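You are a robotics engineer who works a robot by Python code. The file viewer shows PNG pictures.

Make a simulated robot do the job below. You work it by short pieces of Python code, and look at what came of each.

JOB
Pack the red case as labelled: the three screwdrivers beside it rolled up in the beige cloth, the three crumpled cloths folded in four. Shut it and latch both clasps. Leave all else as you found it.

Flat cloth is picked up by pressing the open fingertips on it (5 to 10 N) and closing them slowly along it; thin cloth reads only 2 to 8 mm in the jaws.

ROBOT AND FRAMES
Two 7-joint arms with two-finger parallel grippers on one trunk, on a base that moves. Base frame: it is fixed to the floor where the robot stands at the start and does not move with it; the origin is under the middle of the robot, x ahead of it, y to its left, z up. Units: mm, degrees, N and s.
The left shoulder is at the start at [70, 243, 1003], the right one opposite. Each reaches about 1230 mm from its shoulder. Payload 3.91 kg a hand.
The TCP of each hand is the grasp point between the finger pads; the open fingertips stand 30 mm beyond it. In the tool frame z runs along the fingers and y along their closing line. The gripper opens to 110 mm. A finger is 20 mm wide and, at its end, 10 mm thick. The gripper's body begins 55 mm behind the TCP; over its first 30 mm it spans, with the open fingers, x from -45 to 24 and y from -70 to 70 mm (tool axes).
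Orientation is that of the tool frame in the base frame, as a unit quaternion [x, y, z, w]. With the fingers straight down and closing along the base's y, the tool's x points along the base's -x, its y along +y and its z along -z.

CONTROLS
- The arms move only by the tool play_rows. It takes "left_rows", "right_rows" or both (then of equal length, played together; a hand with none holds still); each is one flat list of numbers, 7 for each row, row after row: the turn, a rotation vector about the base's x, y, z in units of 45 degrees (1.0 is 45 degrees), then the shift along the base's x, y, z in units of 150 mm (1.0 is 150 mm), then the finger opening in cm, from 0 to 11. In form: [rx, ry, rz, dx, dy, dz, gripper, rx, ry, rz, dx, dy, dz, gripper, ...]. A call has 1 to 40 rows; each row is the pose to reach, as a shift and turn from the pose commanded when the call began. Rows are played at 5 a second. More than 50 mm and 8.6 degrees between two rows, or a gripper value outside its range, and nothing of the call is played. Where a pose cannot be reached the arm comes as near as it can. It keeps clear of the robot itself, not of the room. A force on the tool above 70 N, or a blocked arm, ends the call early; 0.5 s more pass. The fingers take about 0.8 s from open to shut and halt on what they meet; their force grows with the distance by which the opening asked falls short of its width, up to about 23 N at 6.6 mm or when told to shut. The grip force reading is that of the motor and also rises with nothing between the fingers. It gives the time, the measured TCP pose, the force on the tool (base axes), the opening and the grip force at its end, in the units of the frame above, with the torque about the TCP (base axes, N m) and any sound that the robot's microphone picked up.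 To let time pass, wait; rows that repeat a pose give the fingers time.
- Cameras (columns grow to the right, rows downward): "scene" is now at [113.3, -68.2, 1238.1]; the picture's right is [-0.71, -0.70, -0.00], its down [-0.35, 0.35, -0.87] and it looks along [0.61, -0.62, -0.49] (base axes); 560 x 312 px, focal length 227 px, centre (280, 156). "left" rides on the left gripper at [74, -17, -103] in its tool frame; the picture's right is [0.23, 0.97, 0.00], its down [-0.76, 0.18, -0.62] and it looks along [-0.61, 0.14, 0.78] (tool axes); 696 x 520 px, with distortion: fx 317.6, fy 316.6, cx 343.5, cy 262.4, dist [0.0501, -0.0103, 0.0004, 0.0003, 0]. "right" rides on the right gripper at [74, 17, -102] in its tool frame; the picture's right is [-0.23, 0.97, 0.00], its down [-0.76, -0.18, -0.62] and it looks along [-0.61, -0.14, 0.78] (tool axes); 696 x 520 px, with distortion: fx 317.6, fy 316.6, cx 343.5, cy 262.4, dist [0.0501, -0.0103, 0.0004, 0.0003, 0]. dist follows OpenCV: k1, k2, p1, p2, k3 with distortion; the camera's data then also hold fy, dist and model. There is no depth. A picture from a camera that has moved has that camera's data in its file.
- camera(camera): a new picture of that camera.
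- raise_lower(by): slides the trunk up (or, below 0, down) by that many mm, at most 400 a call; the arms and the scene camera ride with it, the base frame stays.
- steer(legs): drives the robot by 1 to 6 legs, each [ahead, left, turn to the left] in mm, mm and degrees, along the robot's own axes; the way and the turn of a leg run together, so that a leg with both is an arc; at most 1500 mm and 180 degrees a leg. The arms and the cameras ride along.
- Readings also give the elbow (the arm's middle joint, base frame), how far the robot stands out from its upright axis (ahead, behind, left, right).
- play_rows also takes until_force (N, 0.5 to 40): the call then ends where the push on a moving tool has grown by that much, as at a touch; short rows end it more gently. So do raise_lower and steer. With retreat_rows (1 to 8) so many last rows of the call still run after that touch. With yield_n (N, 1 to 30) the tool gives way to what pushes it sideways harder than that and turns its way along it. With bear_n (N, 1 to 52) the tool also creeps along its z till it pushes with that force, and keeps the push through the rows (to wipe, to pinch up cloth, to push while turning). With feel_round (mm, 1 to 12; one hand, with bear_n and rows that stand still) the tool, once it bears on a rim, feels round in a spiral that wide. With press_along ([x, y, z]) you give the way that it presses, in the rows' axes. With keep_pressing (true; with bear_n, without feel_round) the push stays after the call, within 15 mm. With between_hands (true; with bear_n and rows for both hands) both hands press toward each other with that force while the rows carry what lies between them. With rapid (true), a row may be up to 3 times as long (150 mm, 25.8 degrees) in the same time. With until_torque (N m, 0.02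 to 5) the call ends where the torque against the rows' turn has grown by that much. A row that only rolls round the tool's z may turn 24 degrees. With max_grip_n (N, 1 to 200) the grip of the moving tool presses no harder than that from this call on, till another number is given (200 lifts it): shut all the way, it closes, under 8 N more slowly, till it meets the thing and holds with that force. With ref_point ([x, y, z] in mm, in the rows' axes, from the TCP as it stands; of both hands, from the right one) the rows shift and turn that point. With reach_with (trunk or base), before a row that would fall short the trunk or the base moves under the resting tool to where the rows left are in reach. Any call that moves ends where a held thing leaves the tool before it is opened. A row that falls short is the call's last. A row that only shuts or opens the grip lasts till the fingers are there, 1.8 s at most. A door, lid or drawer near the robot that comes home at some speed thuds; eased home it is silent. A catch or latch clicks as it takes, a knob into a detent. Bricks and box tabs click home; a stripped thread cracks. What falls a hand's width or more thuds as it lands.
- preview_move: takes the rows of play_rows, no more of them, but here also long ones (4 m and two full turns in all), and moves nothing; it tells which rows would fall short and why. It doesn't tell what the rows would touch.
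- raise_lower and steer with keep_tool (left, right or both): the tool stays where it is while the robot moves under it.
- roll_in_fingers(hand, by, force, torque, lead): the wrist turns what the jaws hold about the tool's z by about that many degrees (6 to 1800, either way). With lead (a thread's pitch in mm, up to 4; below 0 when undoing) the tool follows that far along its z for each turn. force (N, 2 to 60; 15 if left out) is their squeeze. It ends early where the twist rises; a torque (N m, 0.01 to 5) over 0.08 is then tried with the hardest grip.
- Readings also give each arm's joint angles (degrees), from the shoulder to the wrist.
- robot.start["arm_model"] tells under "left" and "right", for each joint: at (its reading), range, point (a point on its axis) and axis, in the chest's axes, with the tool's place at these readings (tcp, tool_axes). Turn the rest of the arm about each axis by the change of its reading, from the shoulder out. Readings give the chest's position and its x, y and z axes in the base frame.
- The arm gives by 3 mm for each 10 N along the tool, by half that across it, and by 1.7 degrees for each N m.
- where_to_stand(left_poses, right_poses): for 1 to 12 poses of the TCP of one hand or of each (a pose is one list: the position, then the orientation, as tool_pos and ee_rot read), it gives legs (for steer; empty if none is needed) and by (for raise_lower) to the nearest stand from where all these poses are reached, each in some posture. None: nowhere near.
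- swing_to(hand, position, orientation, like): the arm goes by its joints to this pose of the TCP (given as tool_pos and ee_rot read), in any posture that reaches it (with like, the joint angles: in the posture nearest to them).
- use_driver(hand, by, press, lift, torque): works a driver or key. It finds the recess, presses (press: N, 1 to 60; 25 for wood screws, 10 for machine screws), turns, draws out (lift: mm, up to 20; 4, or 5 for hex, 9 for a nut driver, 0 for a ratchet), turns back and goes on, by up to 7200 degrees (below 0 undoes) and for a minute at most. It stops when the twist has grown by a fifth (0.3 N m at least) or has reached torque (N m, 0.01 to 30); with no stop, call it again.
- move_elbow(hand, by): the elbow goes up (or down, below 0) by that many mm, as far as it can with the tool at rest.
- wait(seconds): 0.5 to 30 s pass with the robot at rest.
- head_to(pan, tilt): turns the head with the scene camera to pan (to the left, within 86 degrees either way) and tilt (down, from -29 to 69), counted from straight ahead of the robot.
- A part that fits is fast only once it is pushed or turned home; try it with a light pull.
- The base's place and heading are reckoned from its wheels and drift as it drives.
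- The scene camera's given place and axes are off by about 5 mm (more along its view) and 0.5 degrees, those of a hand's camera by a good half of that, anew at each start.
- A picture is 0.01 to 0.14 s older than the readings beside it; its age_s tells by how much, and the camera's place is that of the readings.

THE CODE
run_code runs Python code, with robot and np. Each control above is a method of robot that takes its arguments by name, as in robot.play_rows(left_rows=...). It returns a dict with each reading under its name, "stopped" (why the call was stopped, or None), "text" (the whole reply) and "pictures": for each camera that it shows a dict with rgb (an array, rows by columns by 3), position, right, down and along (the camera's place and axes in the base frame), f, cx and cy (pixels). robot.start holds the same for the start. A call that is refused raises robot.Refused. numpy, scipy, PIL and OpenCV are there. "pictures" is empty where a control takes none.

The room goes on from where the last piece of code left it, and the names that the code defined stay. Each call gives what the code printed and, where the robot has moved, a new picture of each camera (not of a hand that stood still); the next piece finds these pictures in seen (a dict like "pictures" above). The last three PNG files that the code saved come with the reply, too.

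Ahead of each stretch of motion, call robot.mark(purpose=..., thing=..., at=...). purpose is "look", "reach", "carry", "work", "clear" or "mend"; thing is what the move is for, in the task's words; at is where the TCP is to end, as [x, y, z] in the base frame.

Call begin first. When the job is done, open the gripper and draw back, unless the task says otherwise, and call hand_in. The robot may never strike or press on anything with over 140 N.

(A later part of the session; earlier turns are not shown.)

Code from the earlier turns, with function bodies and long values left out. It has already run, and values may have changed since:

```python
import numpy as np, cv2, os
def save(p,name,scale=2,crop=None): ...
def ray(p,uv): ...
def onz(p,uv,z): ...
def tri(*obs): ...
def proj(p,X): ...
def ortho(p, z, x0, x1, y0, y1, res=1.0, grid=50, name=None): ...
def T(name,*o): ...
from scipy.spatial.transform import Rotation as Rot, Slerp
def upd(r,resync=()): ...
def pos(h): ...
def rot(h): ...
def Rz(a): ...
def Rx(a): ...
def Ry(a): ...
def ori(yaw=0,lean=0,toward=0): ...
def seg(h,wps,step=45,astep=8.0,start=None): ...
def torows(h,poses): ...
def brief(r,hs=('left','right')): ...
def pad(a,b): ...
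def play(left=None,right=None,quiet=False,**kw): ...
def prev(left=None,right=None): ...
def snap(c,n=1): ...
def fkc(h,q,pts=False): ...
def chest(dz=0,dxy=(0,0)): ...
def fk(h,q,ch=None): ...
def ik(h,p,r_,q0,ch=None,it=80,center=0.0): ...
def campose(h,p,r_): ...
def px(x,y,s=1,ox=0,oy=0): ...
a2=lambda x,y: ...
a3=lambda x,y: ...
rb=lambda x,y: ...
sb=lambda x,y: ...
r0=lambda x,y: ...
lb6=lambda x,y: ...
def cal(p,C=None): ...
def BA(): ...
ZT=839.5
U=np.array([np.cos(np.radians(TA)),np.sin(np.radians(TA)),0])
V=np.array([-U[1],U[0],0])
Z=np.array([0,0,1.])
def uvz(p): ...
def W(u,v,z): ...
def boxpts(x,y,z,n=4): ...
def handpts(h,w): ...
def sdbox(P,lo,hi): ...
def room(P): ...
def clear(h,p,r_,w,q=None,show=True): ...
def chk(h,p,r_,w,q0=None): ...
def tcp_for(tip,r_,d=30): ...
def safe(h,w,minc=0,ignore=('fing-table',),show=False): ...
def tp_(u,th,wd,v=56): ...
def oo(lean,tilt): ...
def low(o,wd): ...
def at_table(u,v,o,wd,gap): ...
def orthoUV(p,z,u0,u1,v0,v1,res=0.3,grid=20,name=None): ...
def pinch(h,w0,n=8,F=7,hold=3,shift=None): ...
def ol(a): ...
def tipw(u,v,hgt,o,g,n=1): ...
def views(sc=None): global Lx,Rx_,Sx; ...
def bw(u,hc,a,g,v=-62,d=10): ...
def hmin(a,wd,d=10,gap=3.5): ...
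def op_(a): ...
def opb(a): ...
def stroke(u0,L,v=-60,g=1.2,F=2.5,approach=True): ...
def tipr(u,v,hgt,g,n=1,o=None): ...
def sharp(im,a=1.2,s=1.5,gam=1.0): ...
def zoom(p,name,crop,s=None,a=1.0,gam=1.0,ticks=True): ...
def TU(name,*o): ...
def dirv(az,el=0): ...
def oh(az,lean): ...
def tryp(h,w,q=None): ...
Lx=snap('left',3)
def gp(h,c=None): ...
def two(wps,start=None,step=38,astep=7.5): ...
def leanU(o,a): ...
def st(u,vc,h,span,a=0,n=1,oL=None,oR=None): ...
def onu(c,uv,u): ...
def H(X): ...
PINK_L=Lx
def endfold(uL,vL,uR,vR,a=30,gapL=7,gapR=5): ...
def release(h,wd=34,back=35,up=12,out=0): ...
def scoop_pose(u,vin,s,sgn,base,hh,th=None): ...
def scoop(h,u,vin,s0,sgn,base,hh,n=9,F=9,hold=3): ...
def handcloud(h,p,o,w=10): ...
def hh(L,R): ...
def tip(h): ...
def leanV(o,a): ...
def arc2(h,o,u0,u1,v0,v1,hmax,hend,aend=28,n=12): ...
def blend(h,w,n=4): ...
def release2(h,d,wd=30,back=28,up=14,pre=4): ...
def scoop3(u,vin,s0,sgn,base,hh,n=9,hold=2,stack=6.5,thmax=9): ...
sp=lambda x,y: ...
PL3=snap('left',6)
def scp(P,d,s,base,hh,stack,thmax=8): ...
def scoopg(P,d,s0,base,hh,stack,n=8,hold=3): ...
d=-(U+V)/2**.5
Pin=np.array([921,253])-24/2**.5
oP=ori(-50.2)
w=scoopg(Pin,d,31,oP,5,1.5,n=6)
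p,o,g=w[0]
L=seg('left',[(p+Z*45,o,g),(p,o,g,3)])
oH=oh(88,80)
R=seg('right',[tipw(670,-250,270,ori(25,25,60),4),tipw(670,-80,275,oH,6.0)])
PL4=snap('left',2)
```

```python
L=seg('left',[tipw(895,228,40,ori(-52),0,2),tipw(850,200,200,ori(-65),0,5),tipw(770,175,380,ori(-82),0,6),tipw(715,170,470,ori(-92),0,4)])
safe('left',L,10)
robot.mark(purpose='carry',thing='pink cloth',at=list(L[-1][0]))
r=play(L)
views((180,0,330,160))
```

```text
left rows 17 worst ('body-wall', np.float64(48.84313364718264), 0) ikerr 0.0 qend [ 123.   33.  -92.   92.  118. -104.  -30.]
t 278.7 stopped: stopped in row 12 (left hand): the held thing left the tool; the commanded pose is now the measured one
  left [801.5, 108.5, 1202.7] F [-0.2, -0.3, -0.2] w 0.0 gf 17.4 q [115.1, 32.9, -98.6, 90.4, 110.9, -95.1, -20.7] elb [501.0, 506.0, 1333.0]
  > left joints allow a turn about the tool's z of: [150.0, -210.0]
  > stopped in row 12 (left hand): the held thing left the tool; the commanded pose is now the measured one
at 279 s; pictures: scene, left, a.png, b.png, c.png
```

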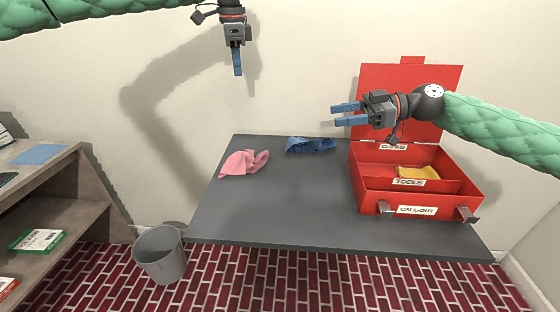

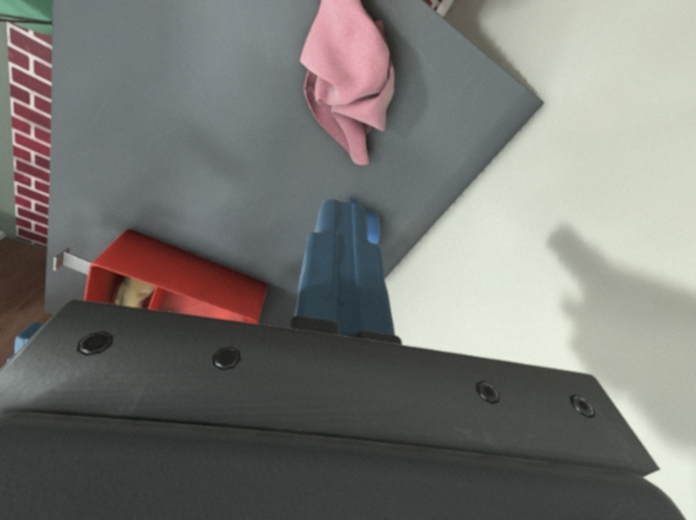

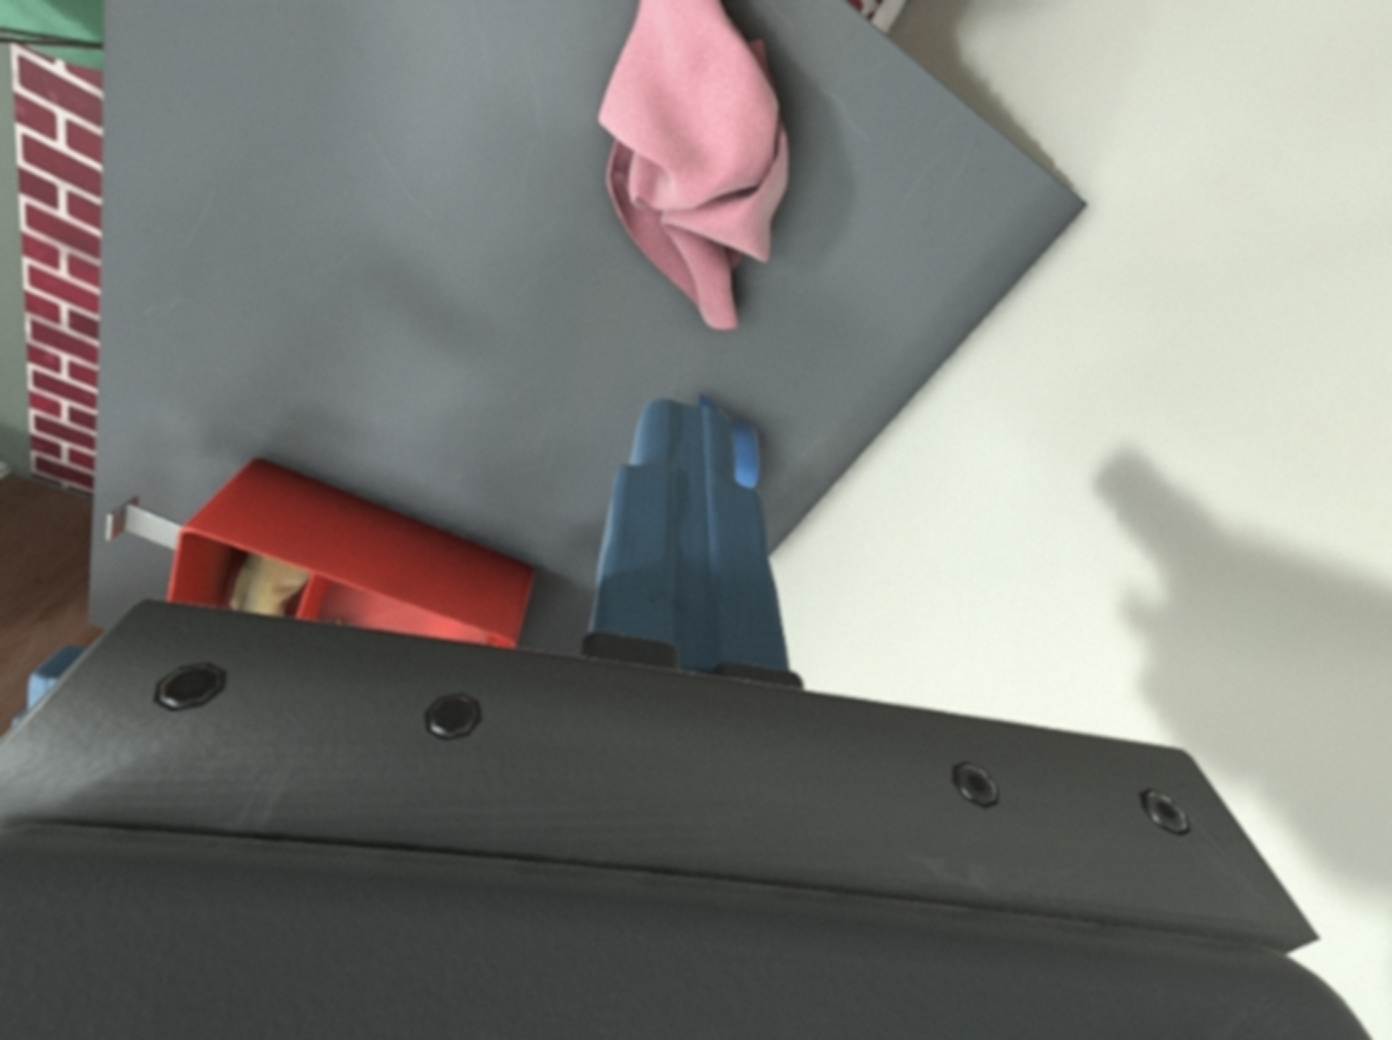

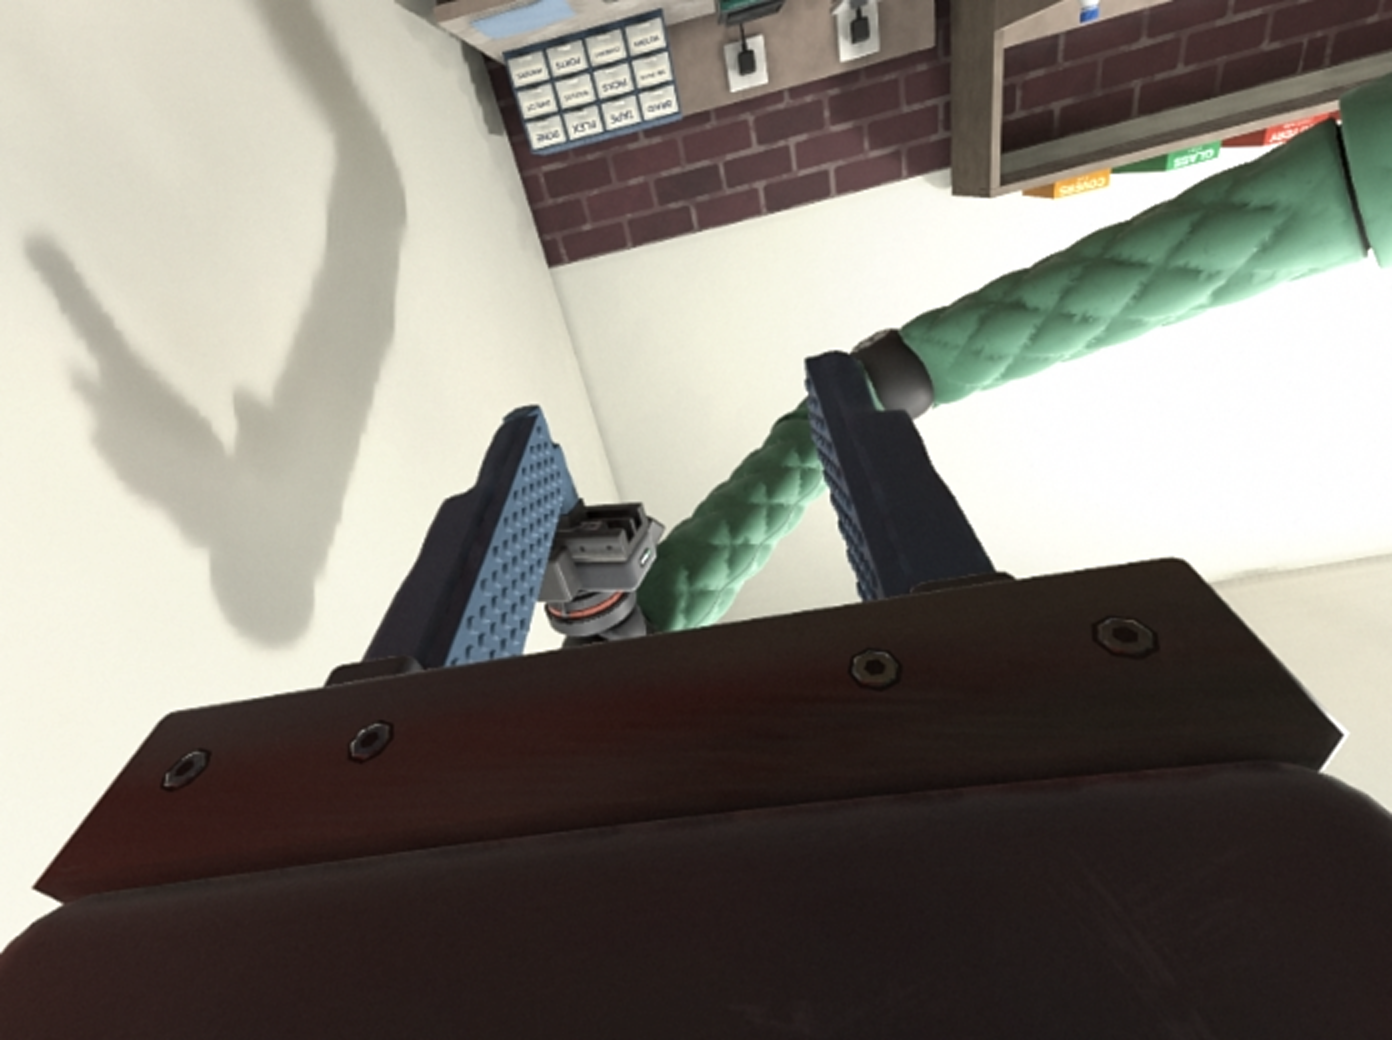

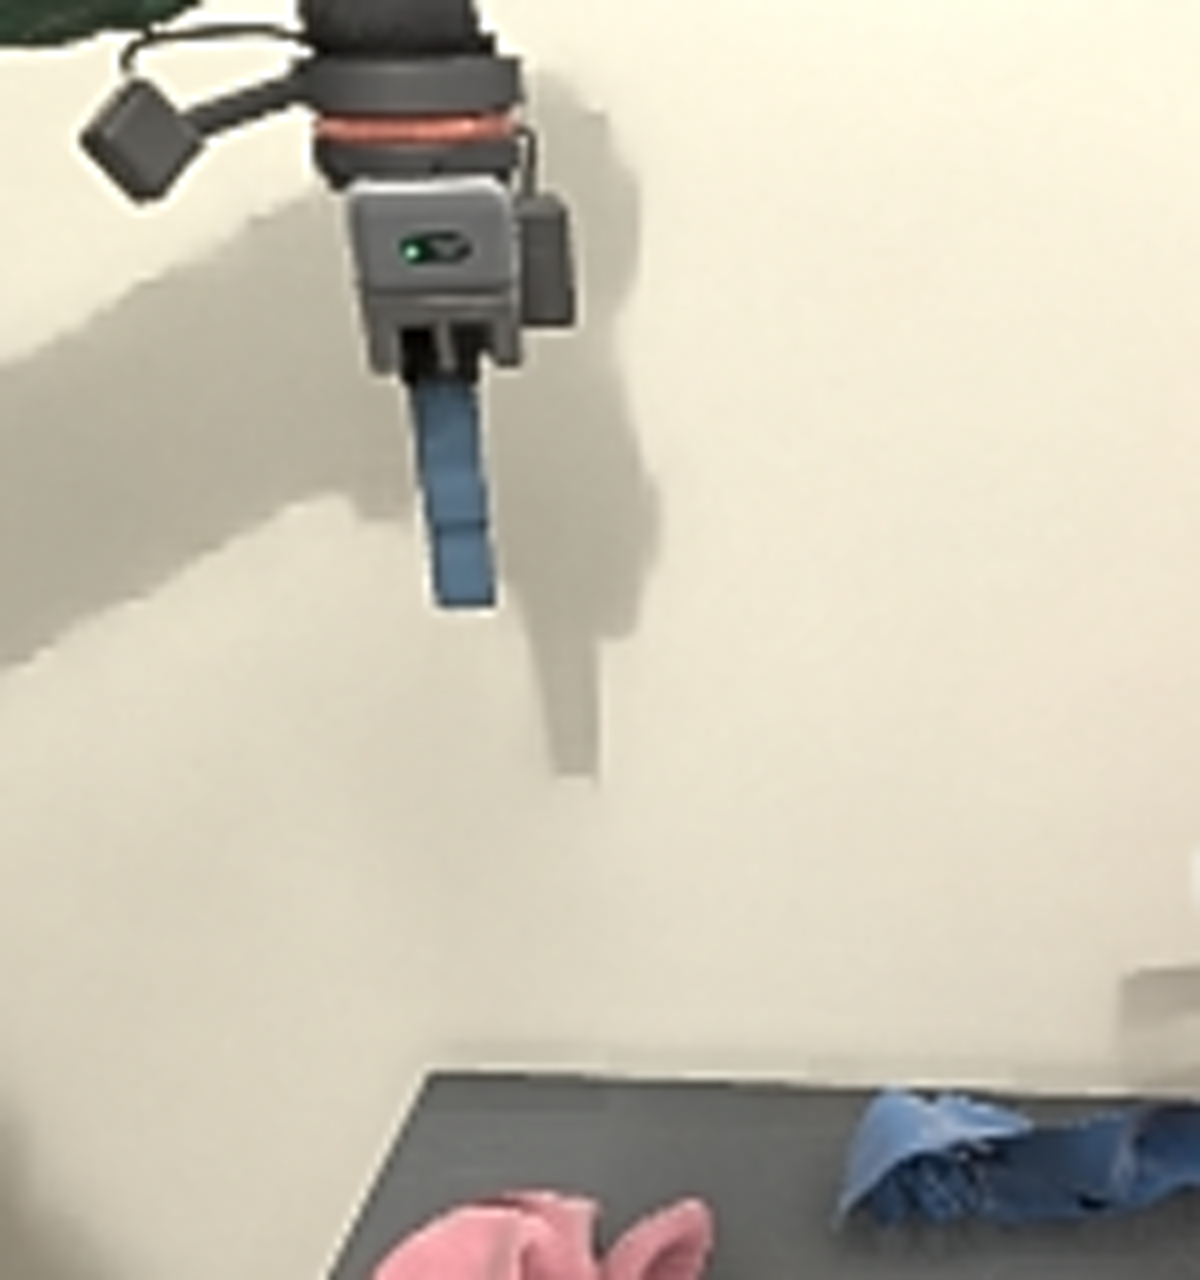

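```python
PL5=snap('left',8);PS5=snap('scene',10)
zoom(PL5,'a.png',(270,0,430,180),a=1.5,gam=1.2)
zoom(PS5,'b.png',(205,138,285,190),a=1.2,gam=1.2)
orthoUV(cal(PS5),ZT+3,680,940,80,310,0.25,20,'c.png')
print(tip('left'))
```

```text
[788.5 180.7 333.2]
at 279 s; pictures: a.png, b.png, c.png
```

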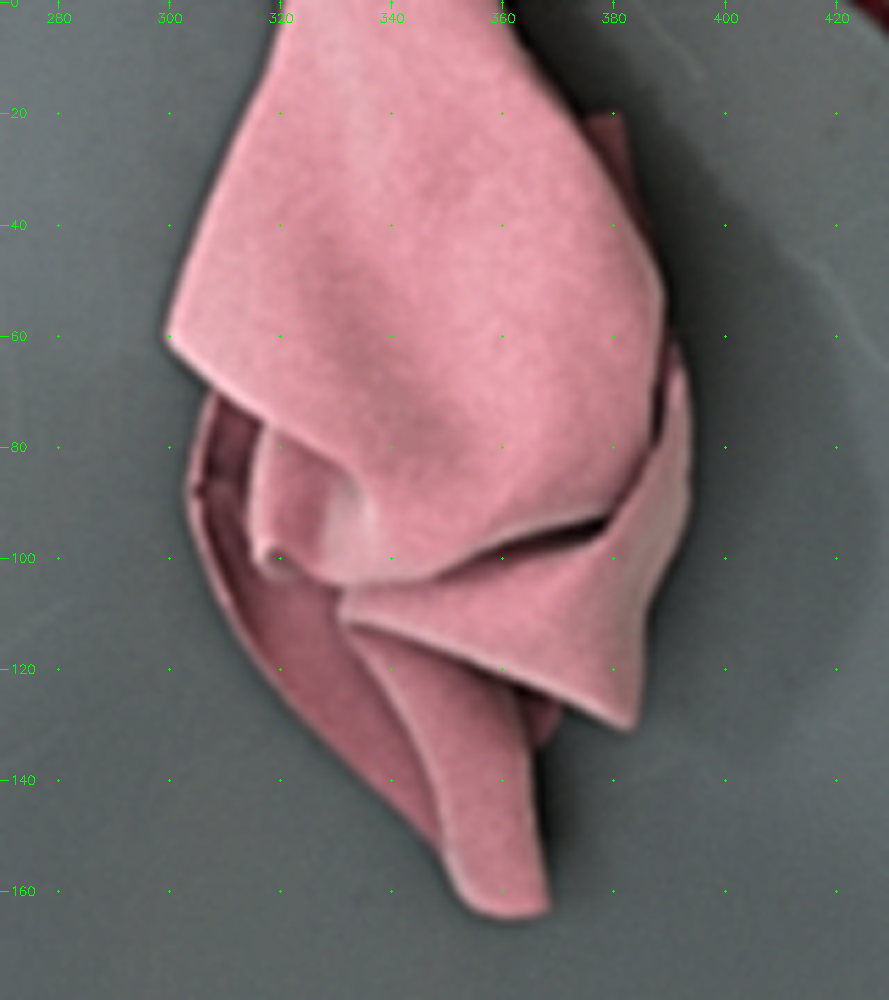

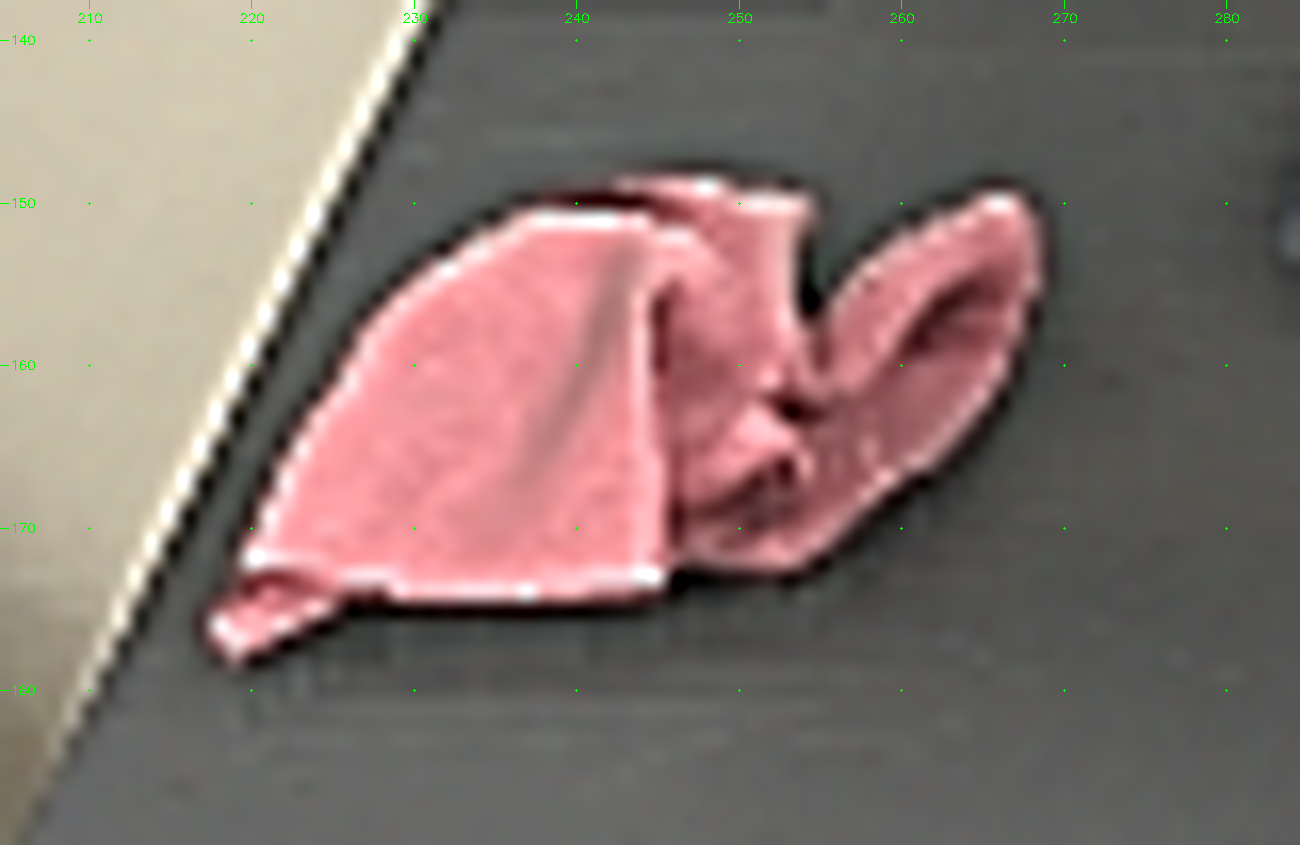

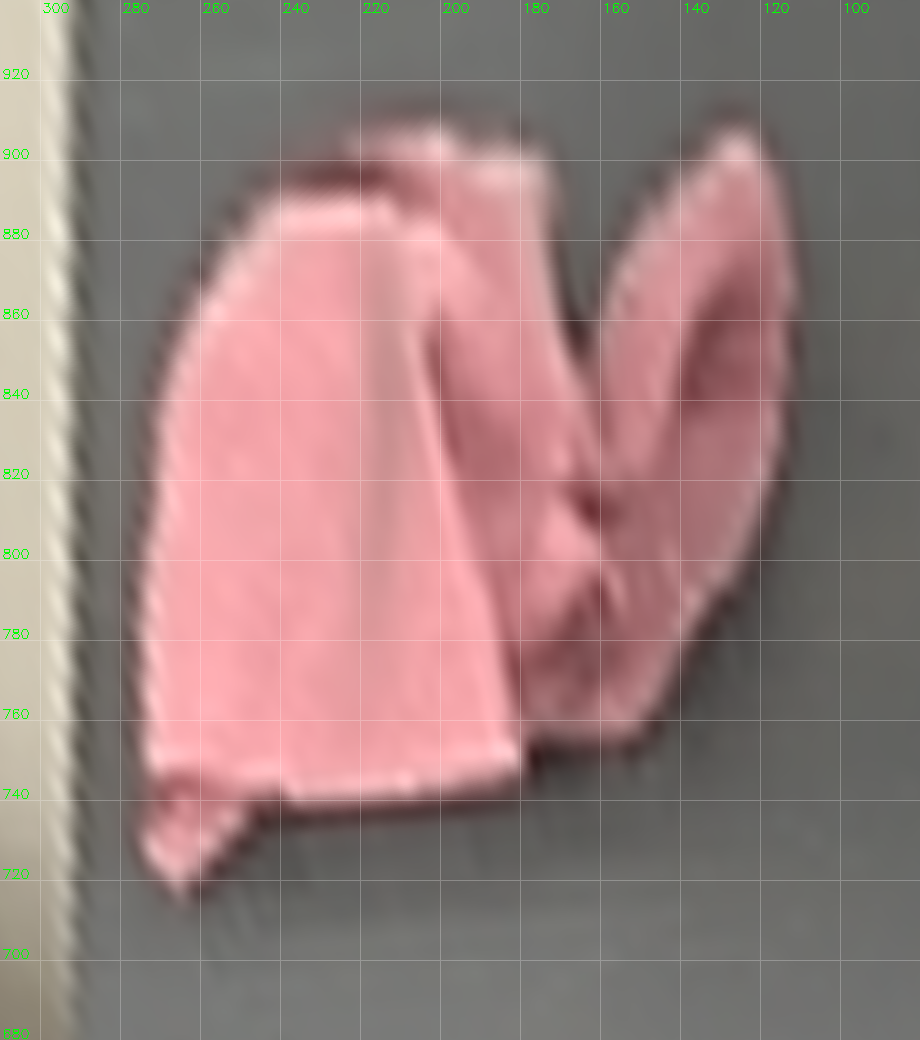

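```python
L=seg('left',[tipw(745,255,115,ori(-70),3.6,6)])
safe('left',L,10)
robot.mark(purpose='mend',thing='pink cloth',at=list(L[-1][0]))
r=play(L)
PL6=snap('left',6);save(PL6,'a.png',2)
orthoUV(cal(PL6),ZT+3,680,940,80,310,0.22,20,'c.png')
```

```text
left rows 6 worst ('body-wall', np.float64(177.9313614376822), 0) ikerr 0.0 qend [ 106.   44. -106.  104.  100.  -82.  -11.]
t 281.4 stopped: None
  left [766.8, 188.3, 983.2] F [-0.7, -0.2, -0.3] w 36.0 gf 0.0 q [105.2, 43.6, -106.3, 103.9, 99.4, -81.9, -12.0] elb [474.0, 590.0, 1236.0]
  > left joints allow a turn about the tool's z of: [160.0, -190.0]
at 281 s; pictures: scene, left, a.png, c.png
```

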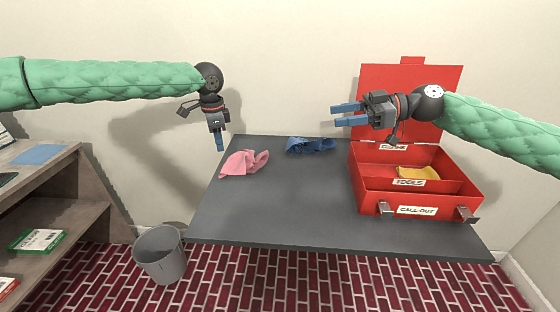

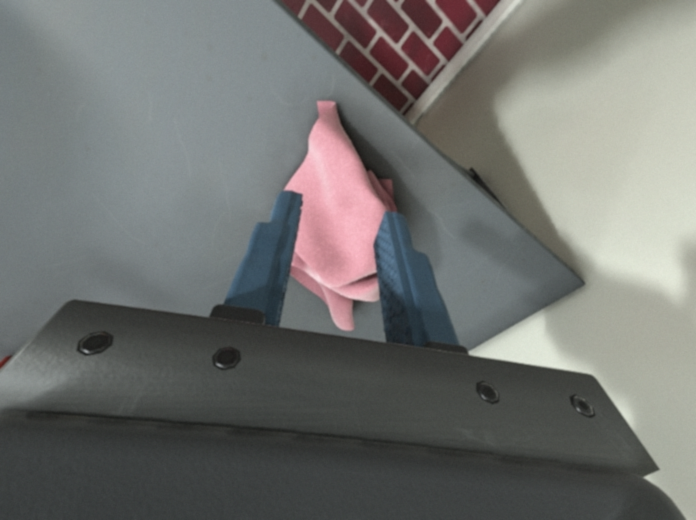

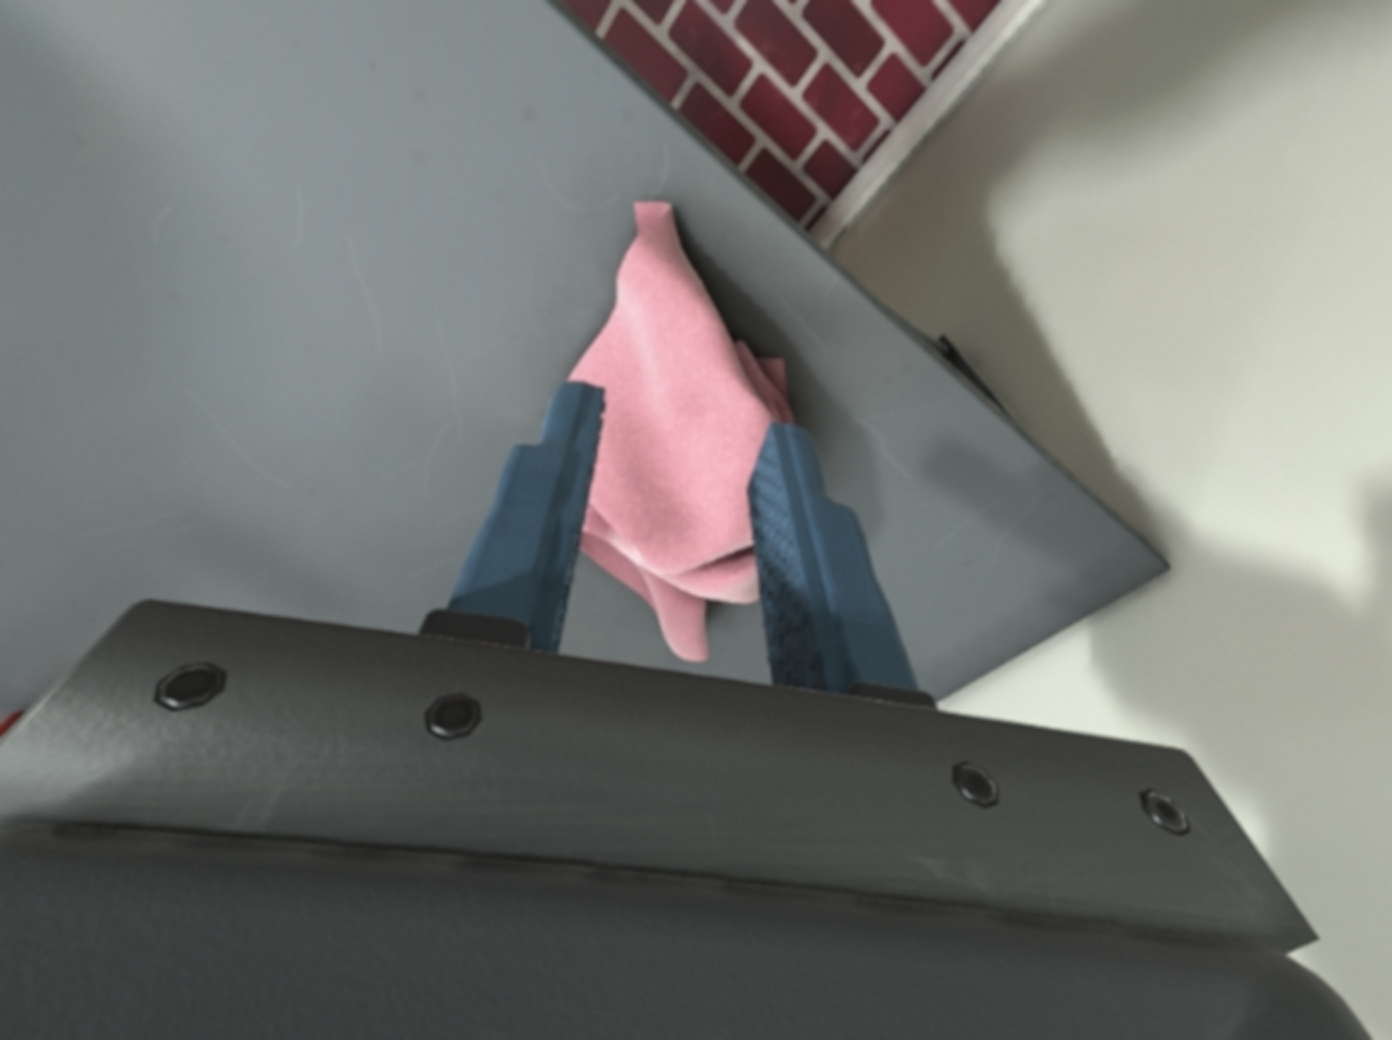

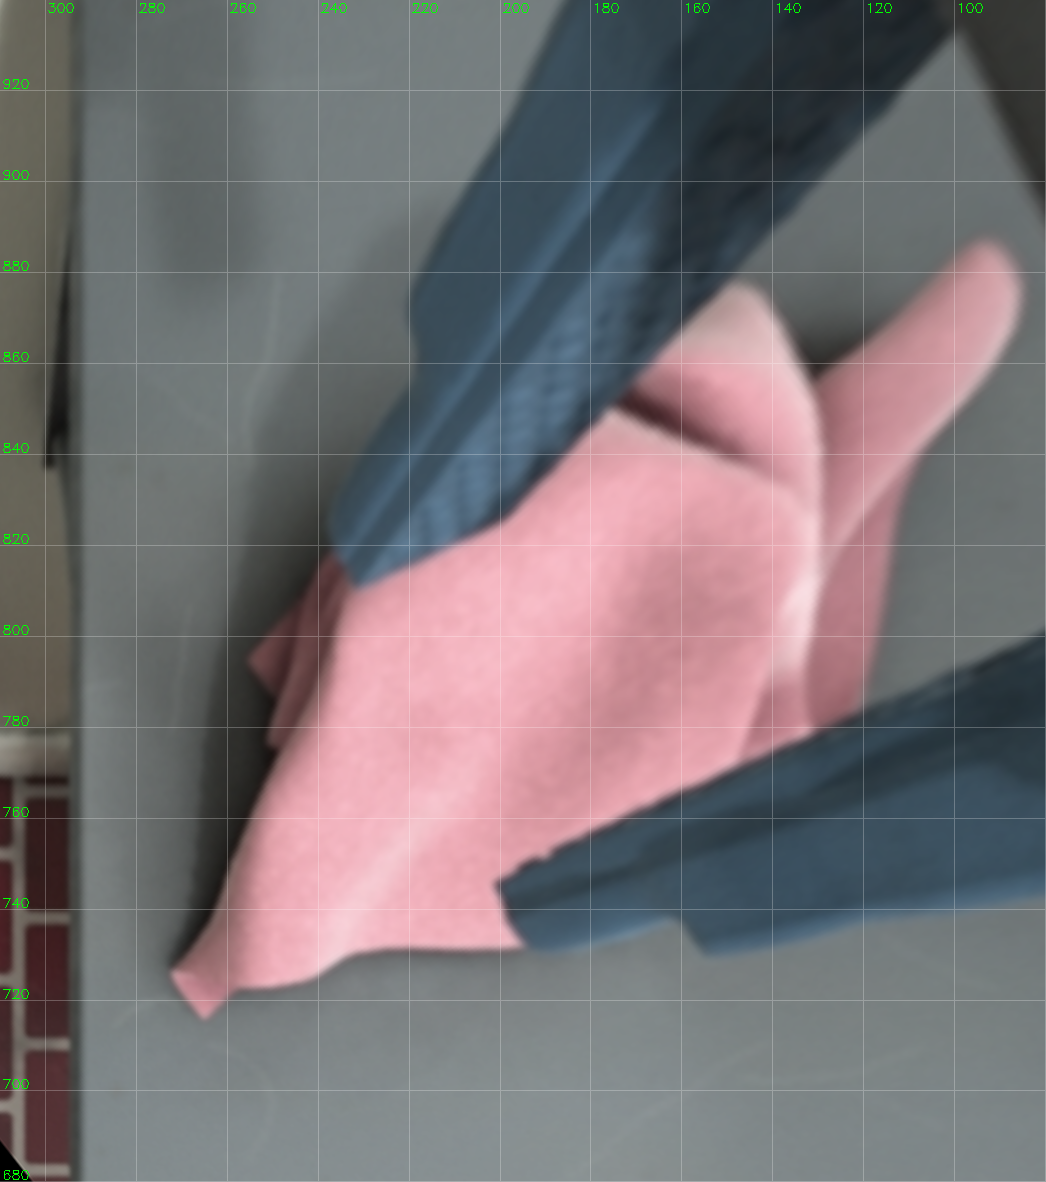

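```python
PS6=snap('scene',12)
zoom(PL6,'a.png',(280,85,400,205),a=1.8,gam=1.4)
zoom(PS6,'b.png',(210,155,255,185),a=1.2,gam=1.3)
c6,s6,c5=cal(PL6),cal(PS6),cal(PL5)
TU('tip',(c6,(317,101)),(s6,(219,178)))
TU('tip2',(c6,(335,101)),(s6,(217.5,175.5)))
TU('knee',(c6,(318,117)),(s6,(220,171.7)))
TU('e2',(c6,(308,150)),(s6,(226,173.8)))
TU('near right pt',(c5,(299,61)),(s6,(245.5,173.5)))
```

```text
tip uvh [716.2 265.5   5. ] [0.3, 0.3]
tip2 uvh [725.5 273.4   7.7] [0.4, 0.4]
knee uvh [721.2 261.5  28. ] [2.2, 2.2]
e2 uvh [726.8 240.4  17.9] [1.5, 1.5]
near right pt uvh [733.4 175.6  16.7] [0.7, 0.7]
at 281 s; pictures: a.png, b.png
```

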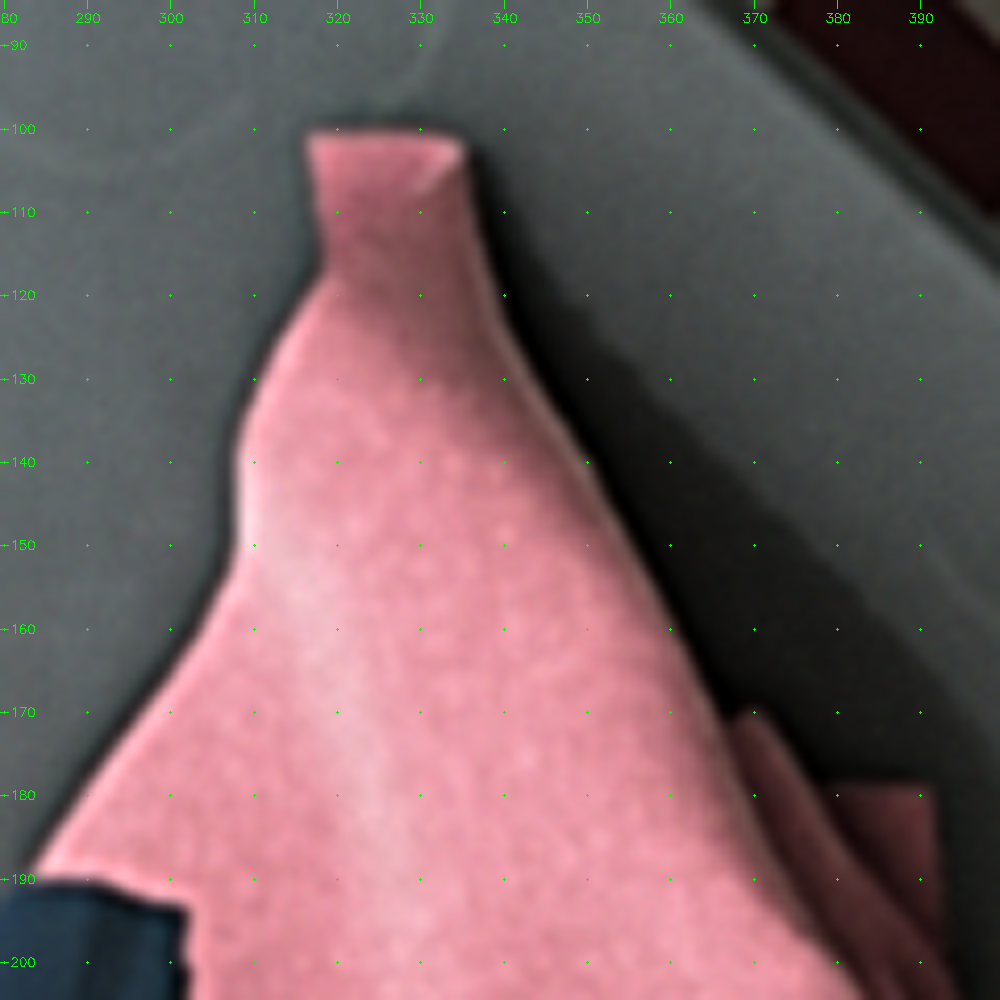

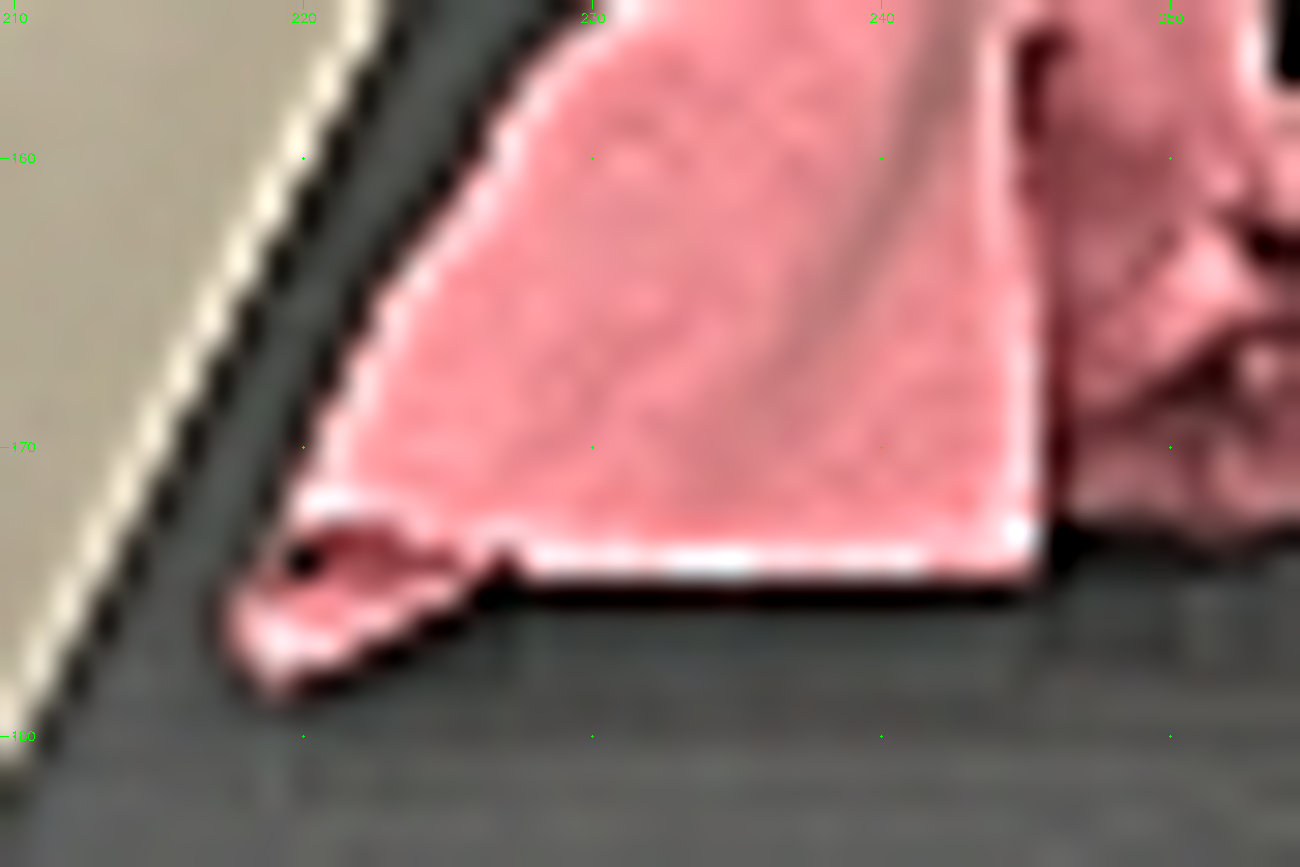

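```python
L=seg('left',[tipw(745,190,75,ori(40),3.6)])
safe('left',L,10)
robot.mark(purpose='mend',thing='pink cloth',at=list(L[-1][0]))
r=play(L)
PL7=snap('left',6);save(PL7,'a.png',2)
zoom(PL7,'b.png',(230,40,480,300),a=1.6,gam=1.3)
orthoUV(cal(PL7),ZT+15,680,860,110,290,0.18,20,'c.png')
```

```text
left rows 14 worst ('body-table', np.float64(160.0), 13) ikerr 0.2 qend [ 107.   37. -112.  104.  100.  -75.  104.]
t 284.7 stopped: None
  left [761.1, 123.8, 943.3] F [-0.1, -0.2, -0.4] w 36.0 gf 0.1 q [106.7, 36.9, -112.4, 103.7, 100.5, -75.2, 102.8] elb [508.0, 540.0, 1252.0]
  > left joints allow a turn about the tool's z of: [270.0, -70.0]
at 285 s; pictures: scene, left, a.png, b.png, c.png
```

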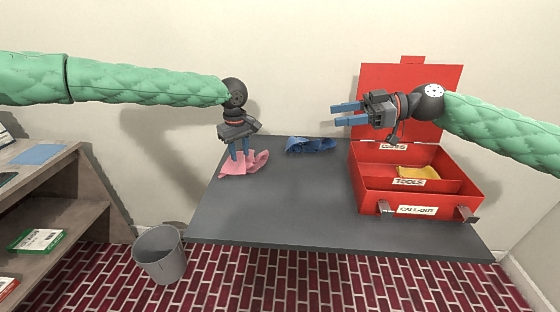

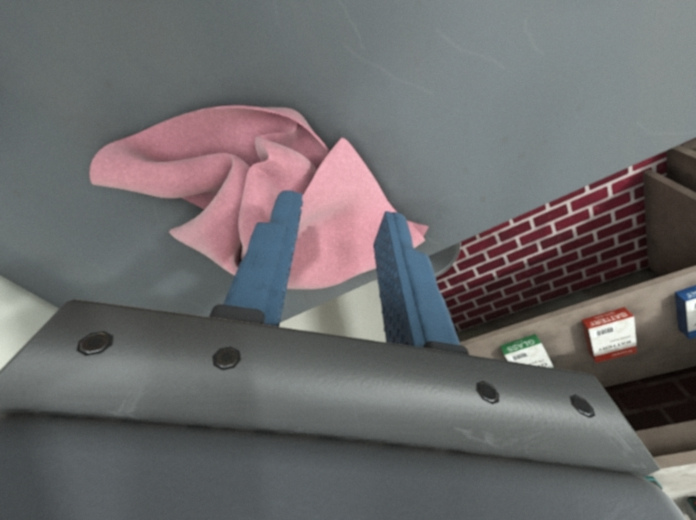

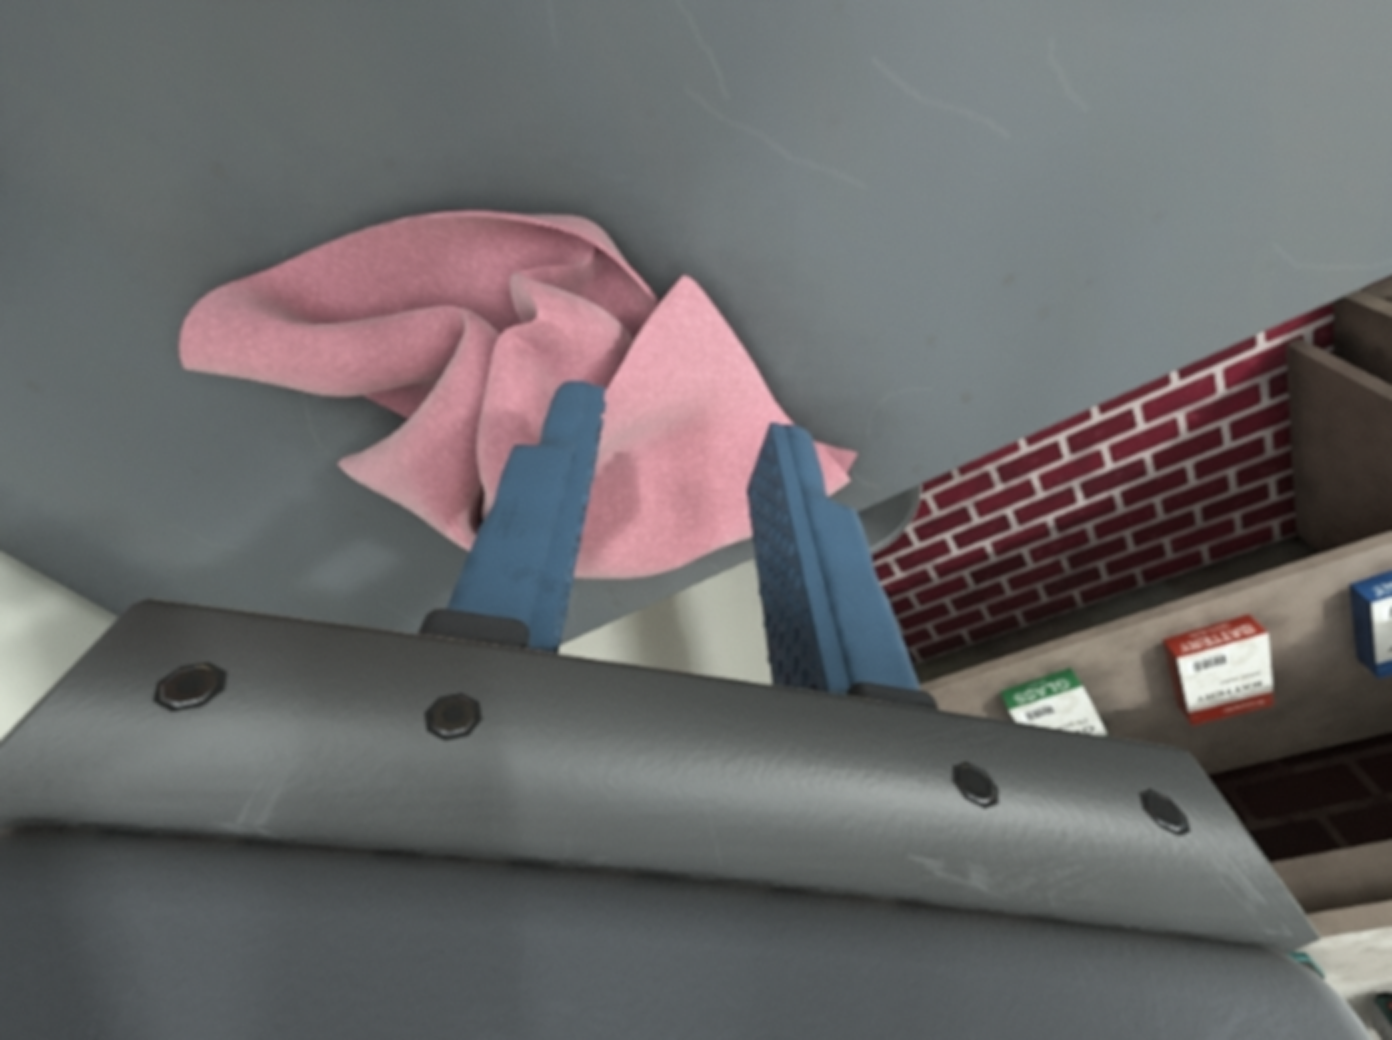

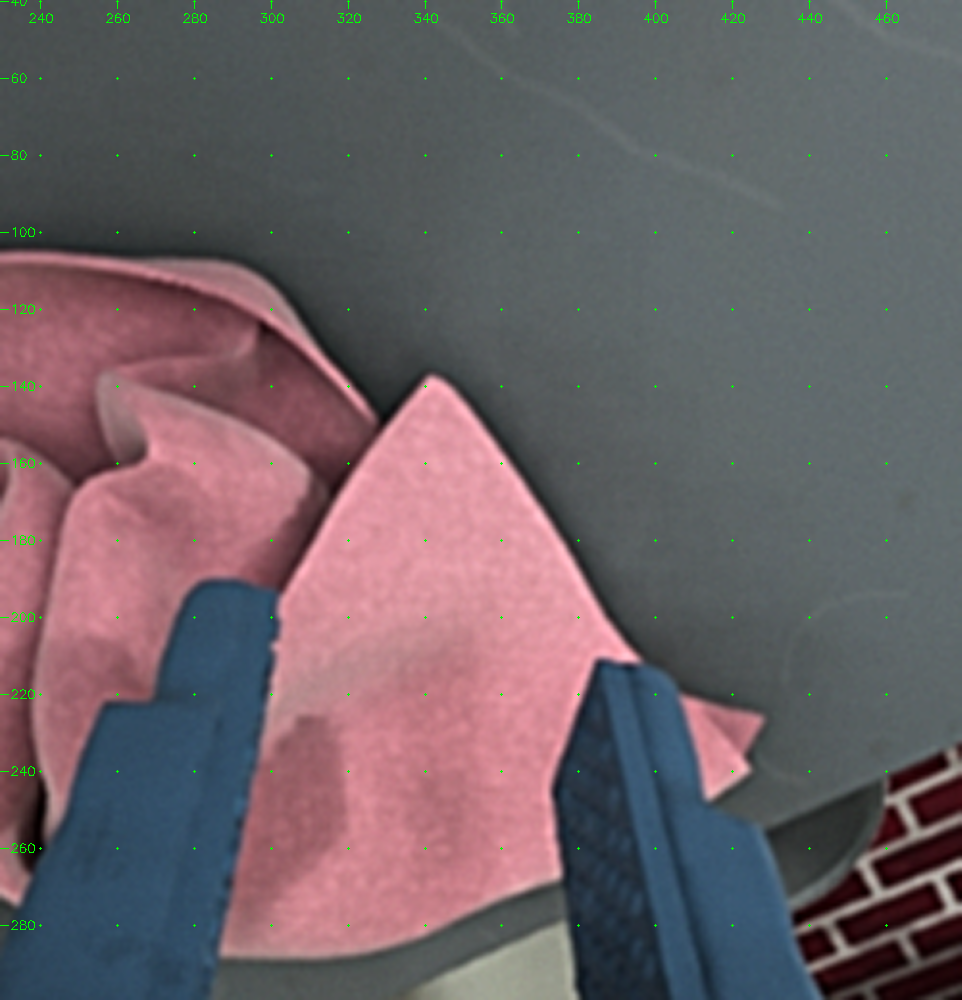

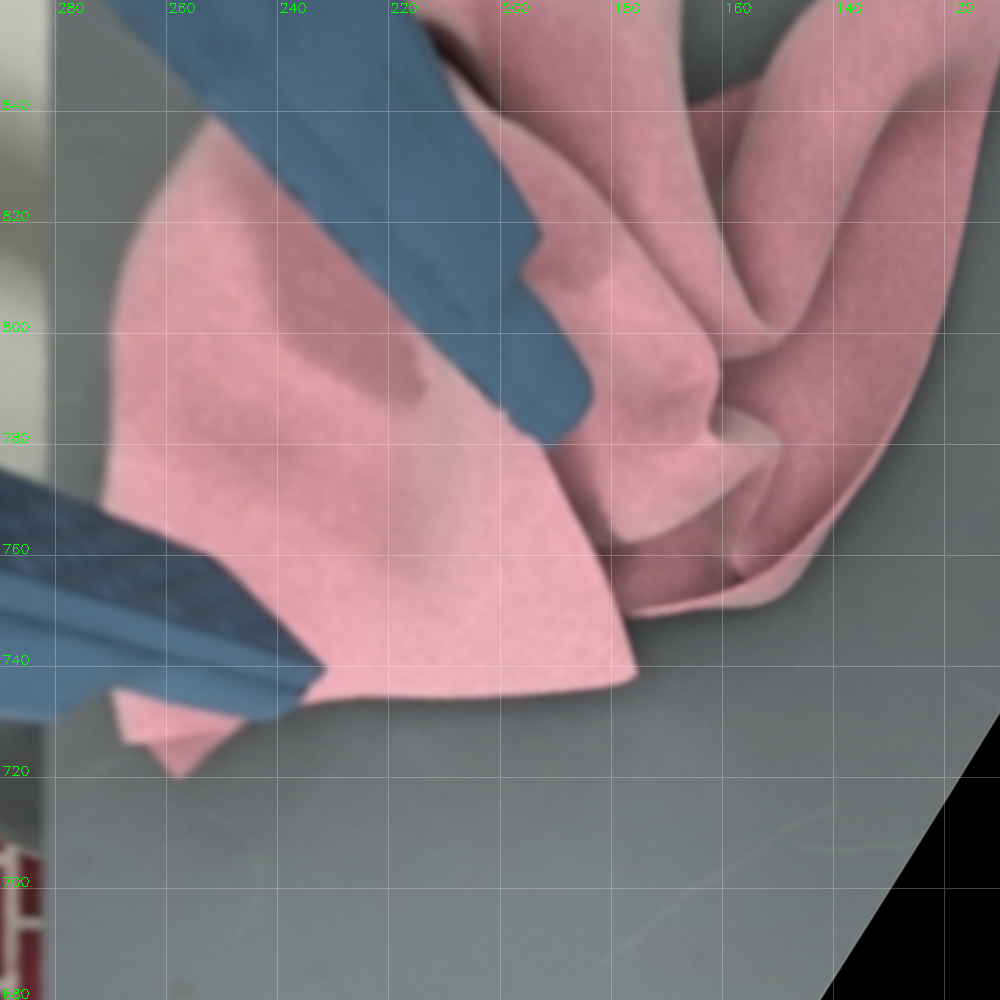

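```python
oP=ori(-42)
L=seg('left',[tipw(733,255,50,oP,5.0),tipw(733,255,4.5,oP,5.0,3)])
safe('left',L,10)
robot.mark(purpose='mend',thing='pink cloth',at=list(L[-1][0]))
r=play(L)
PL8=snap('left',3);zoom(PL8,'b.png',(220,90,470,330),a=1.3)
r=pinch('left',5.0,7,4,hold=2)
print(tip('left'))
Lx=snap('left',3);zoom(Lx,'a.png',(220,90,470,330),a=1.3)
```

```text
left rows 14 worst ('body-table', np.float64(89.5), 13) ikerr 0.2 qend [ 101.   43. -112.  106.   94.  -74.   19.]
t 288.0 stopped: None
  left [755.1, 189.5, 872.2] F [-0.2, 0.3, -0.3] w 48.8 gf 0.0 q [100.4, 43.2, -112.0, 105.1, 93.7, -73.6, 18.0] elb [483.0, 588.0, 1199.0]
  > left joints allow a turn about the tool's z of: [190.0, -150.0]
t 291.0 stopped: None
  left [754.7, 189.4, 869.9] F [-1.5, -1.2, 4.4] w 8.6 gf 23.4 q [100.1, 43.1, -111.9, 105.1, 93.5, -73.7, 18.0] elb [484.0, 587.0, 1197.0]
  > left joints allow a turn about the tool's z of: [190.0, -150.0]
[7.344e+02 2.570e+02 4.000e-01]
at 291 s; pictures: scene, left, b.png, a.png
```

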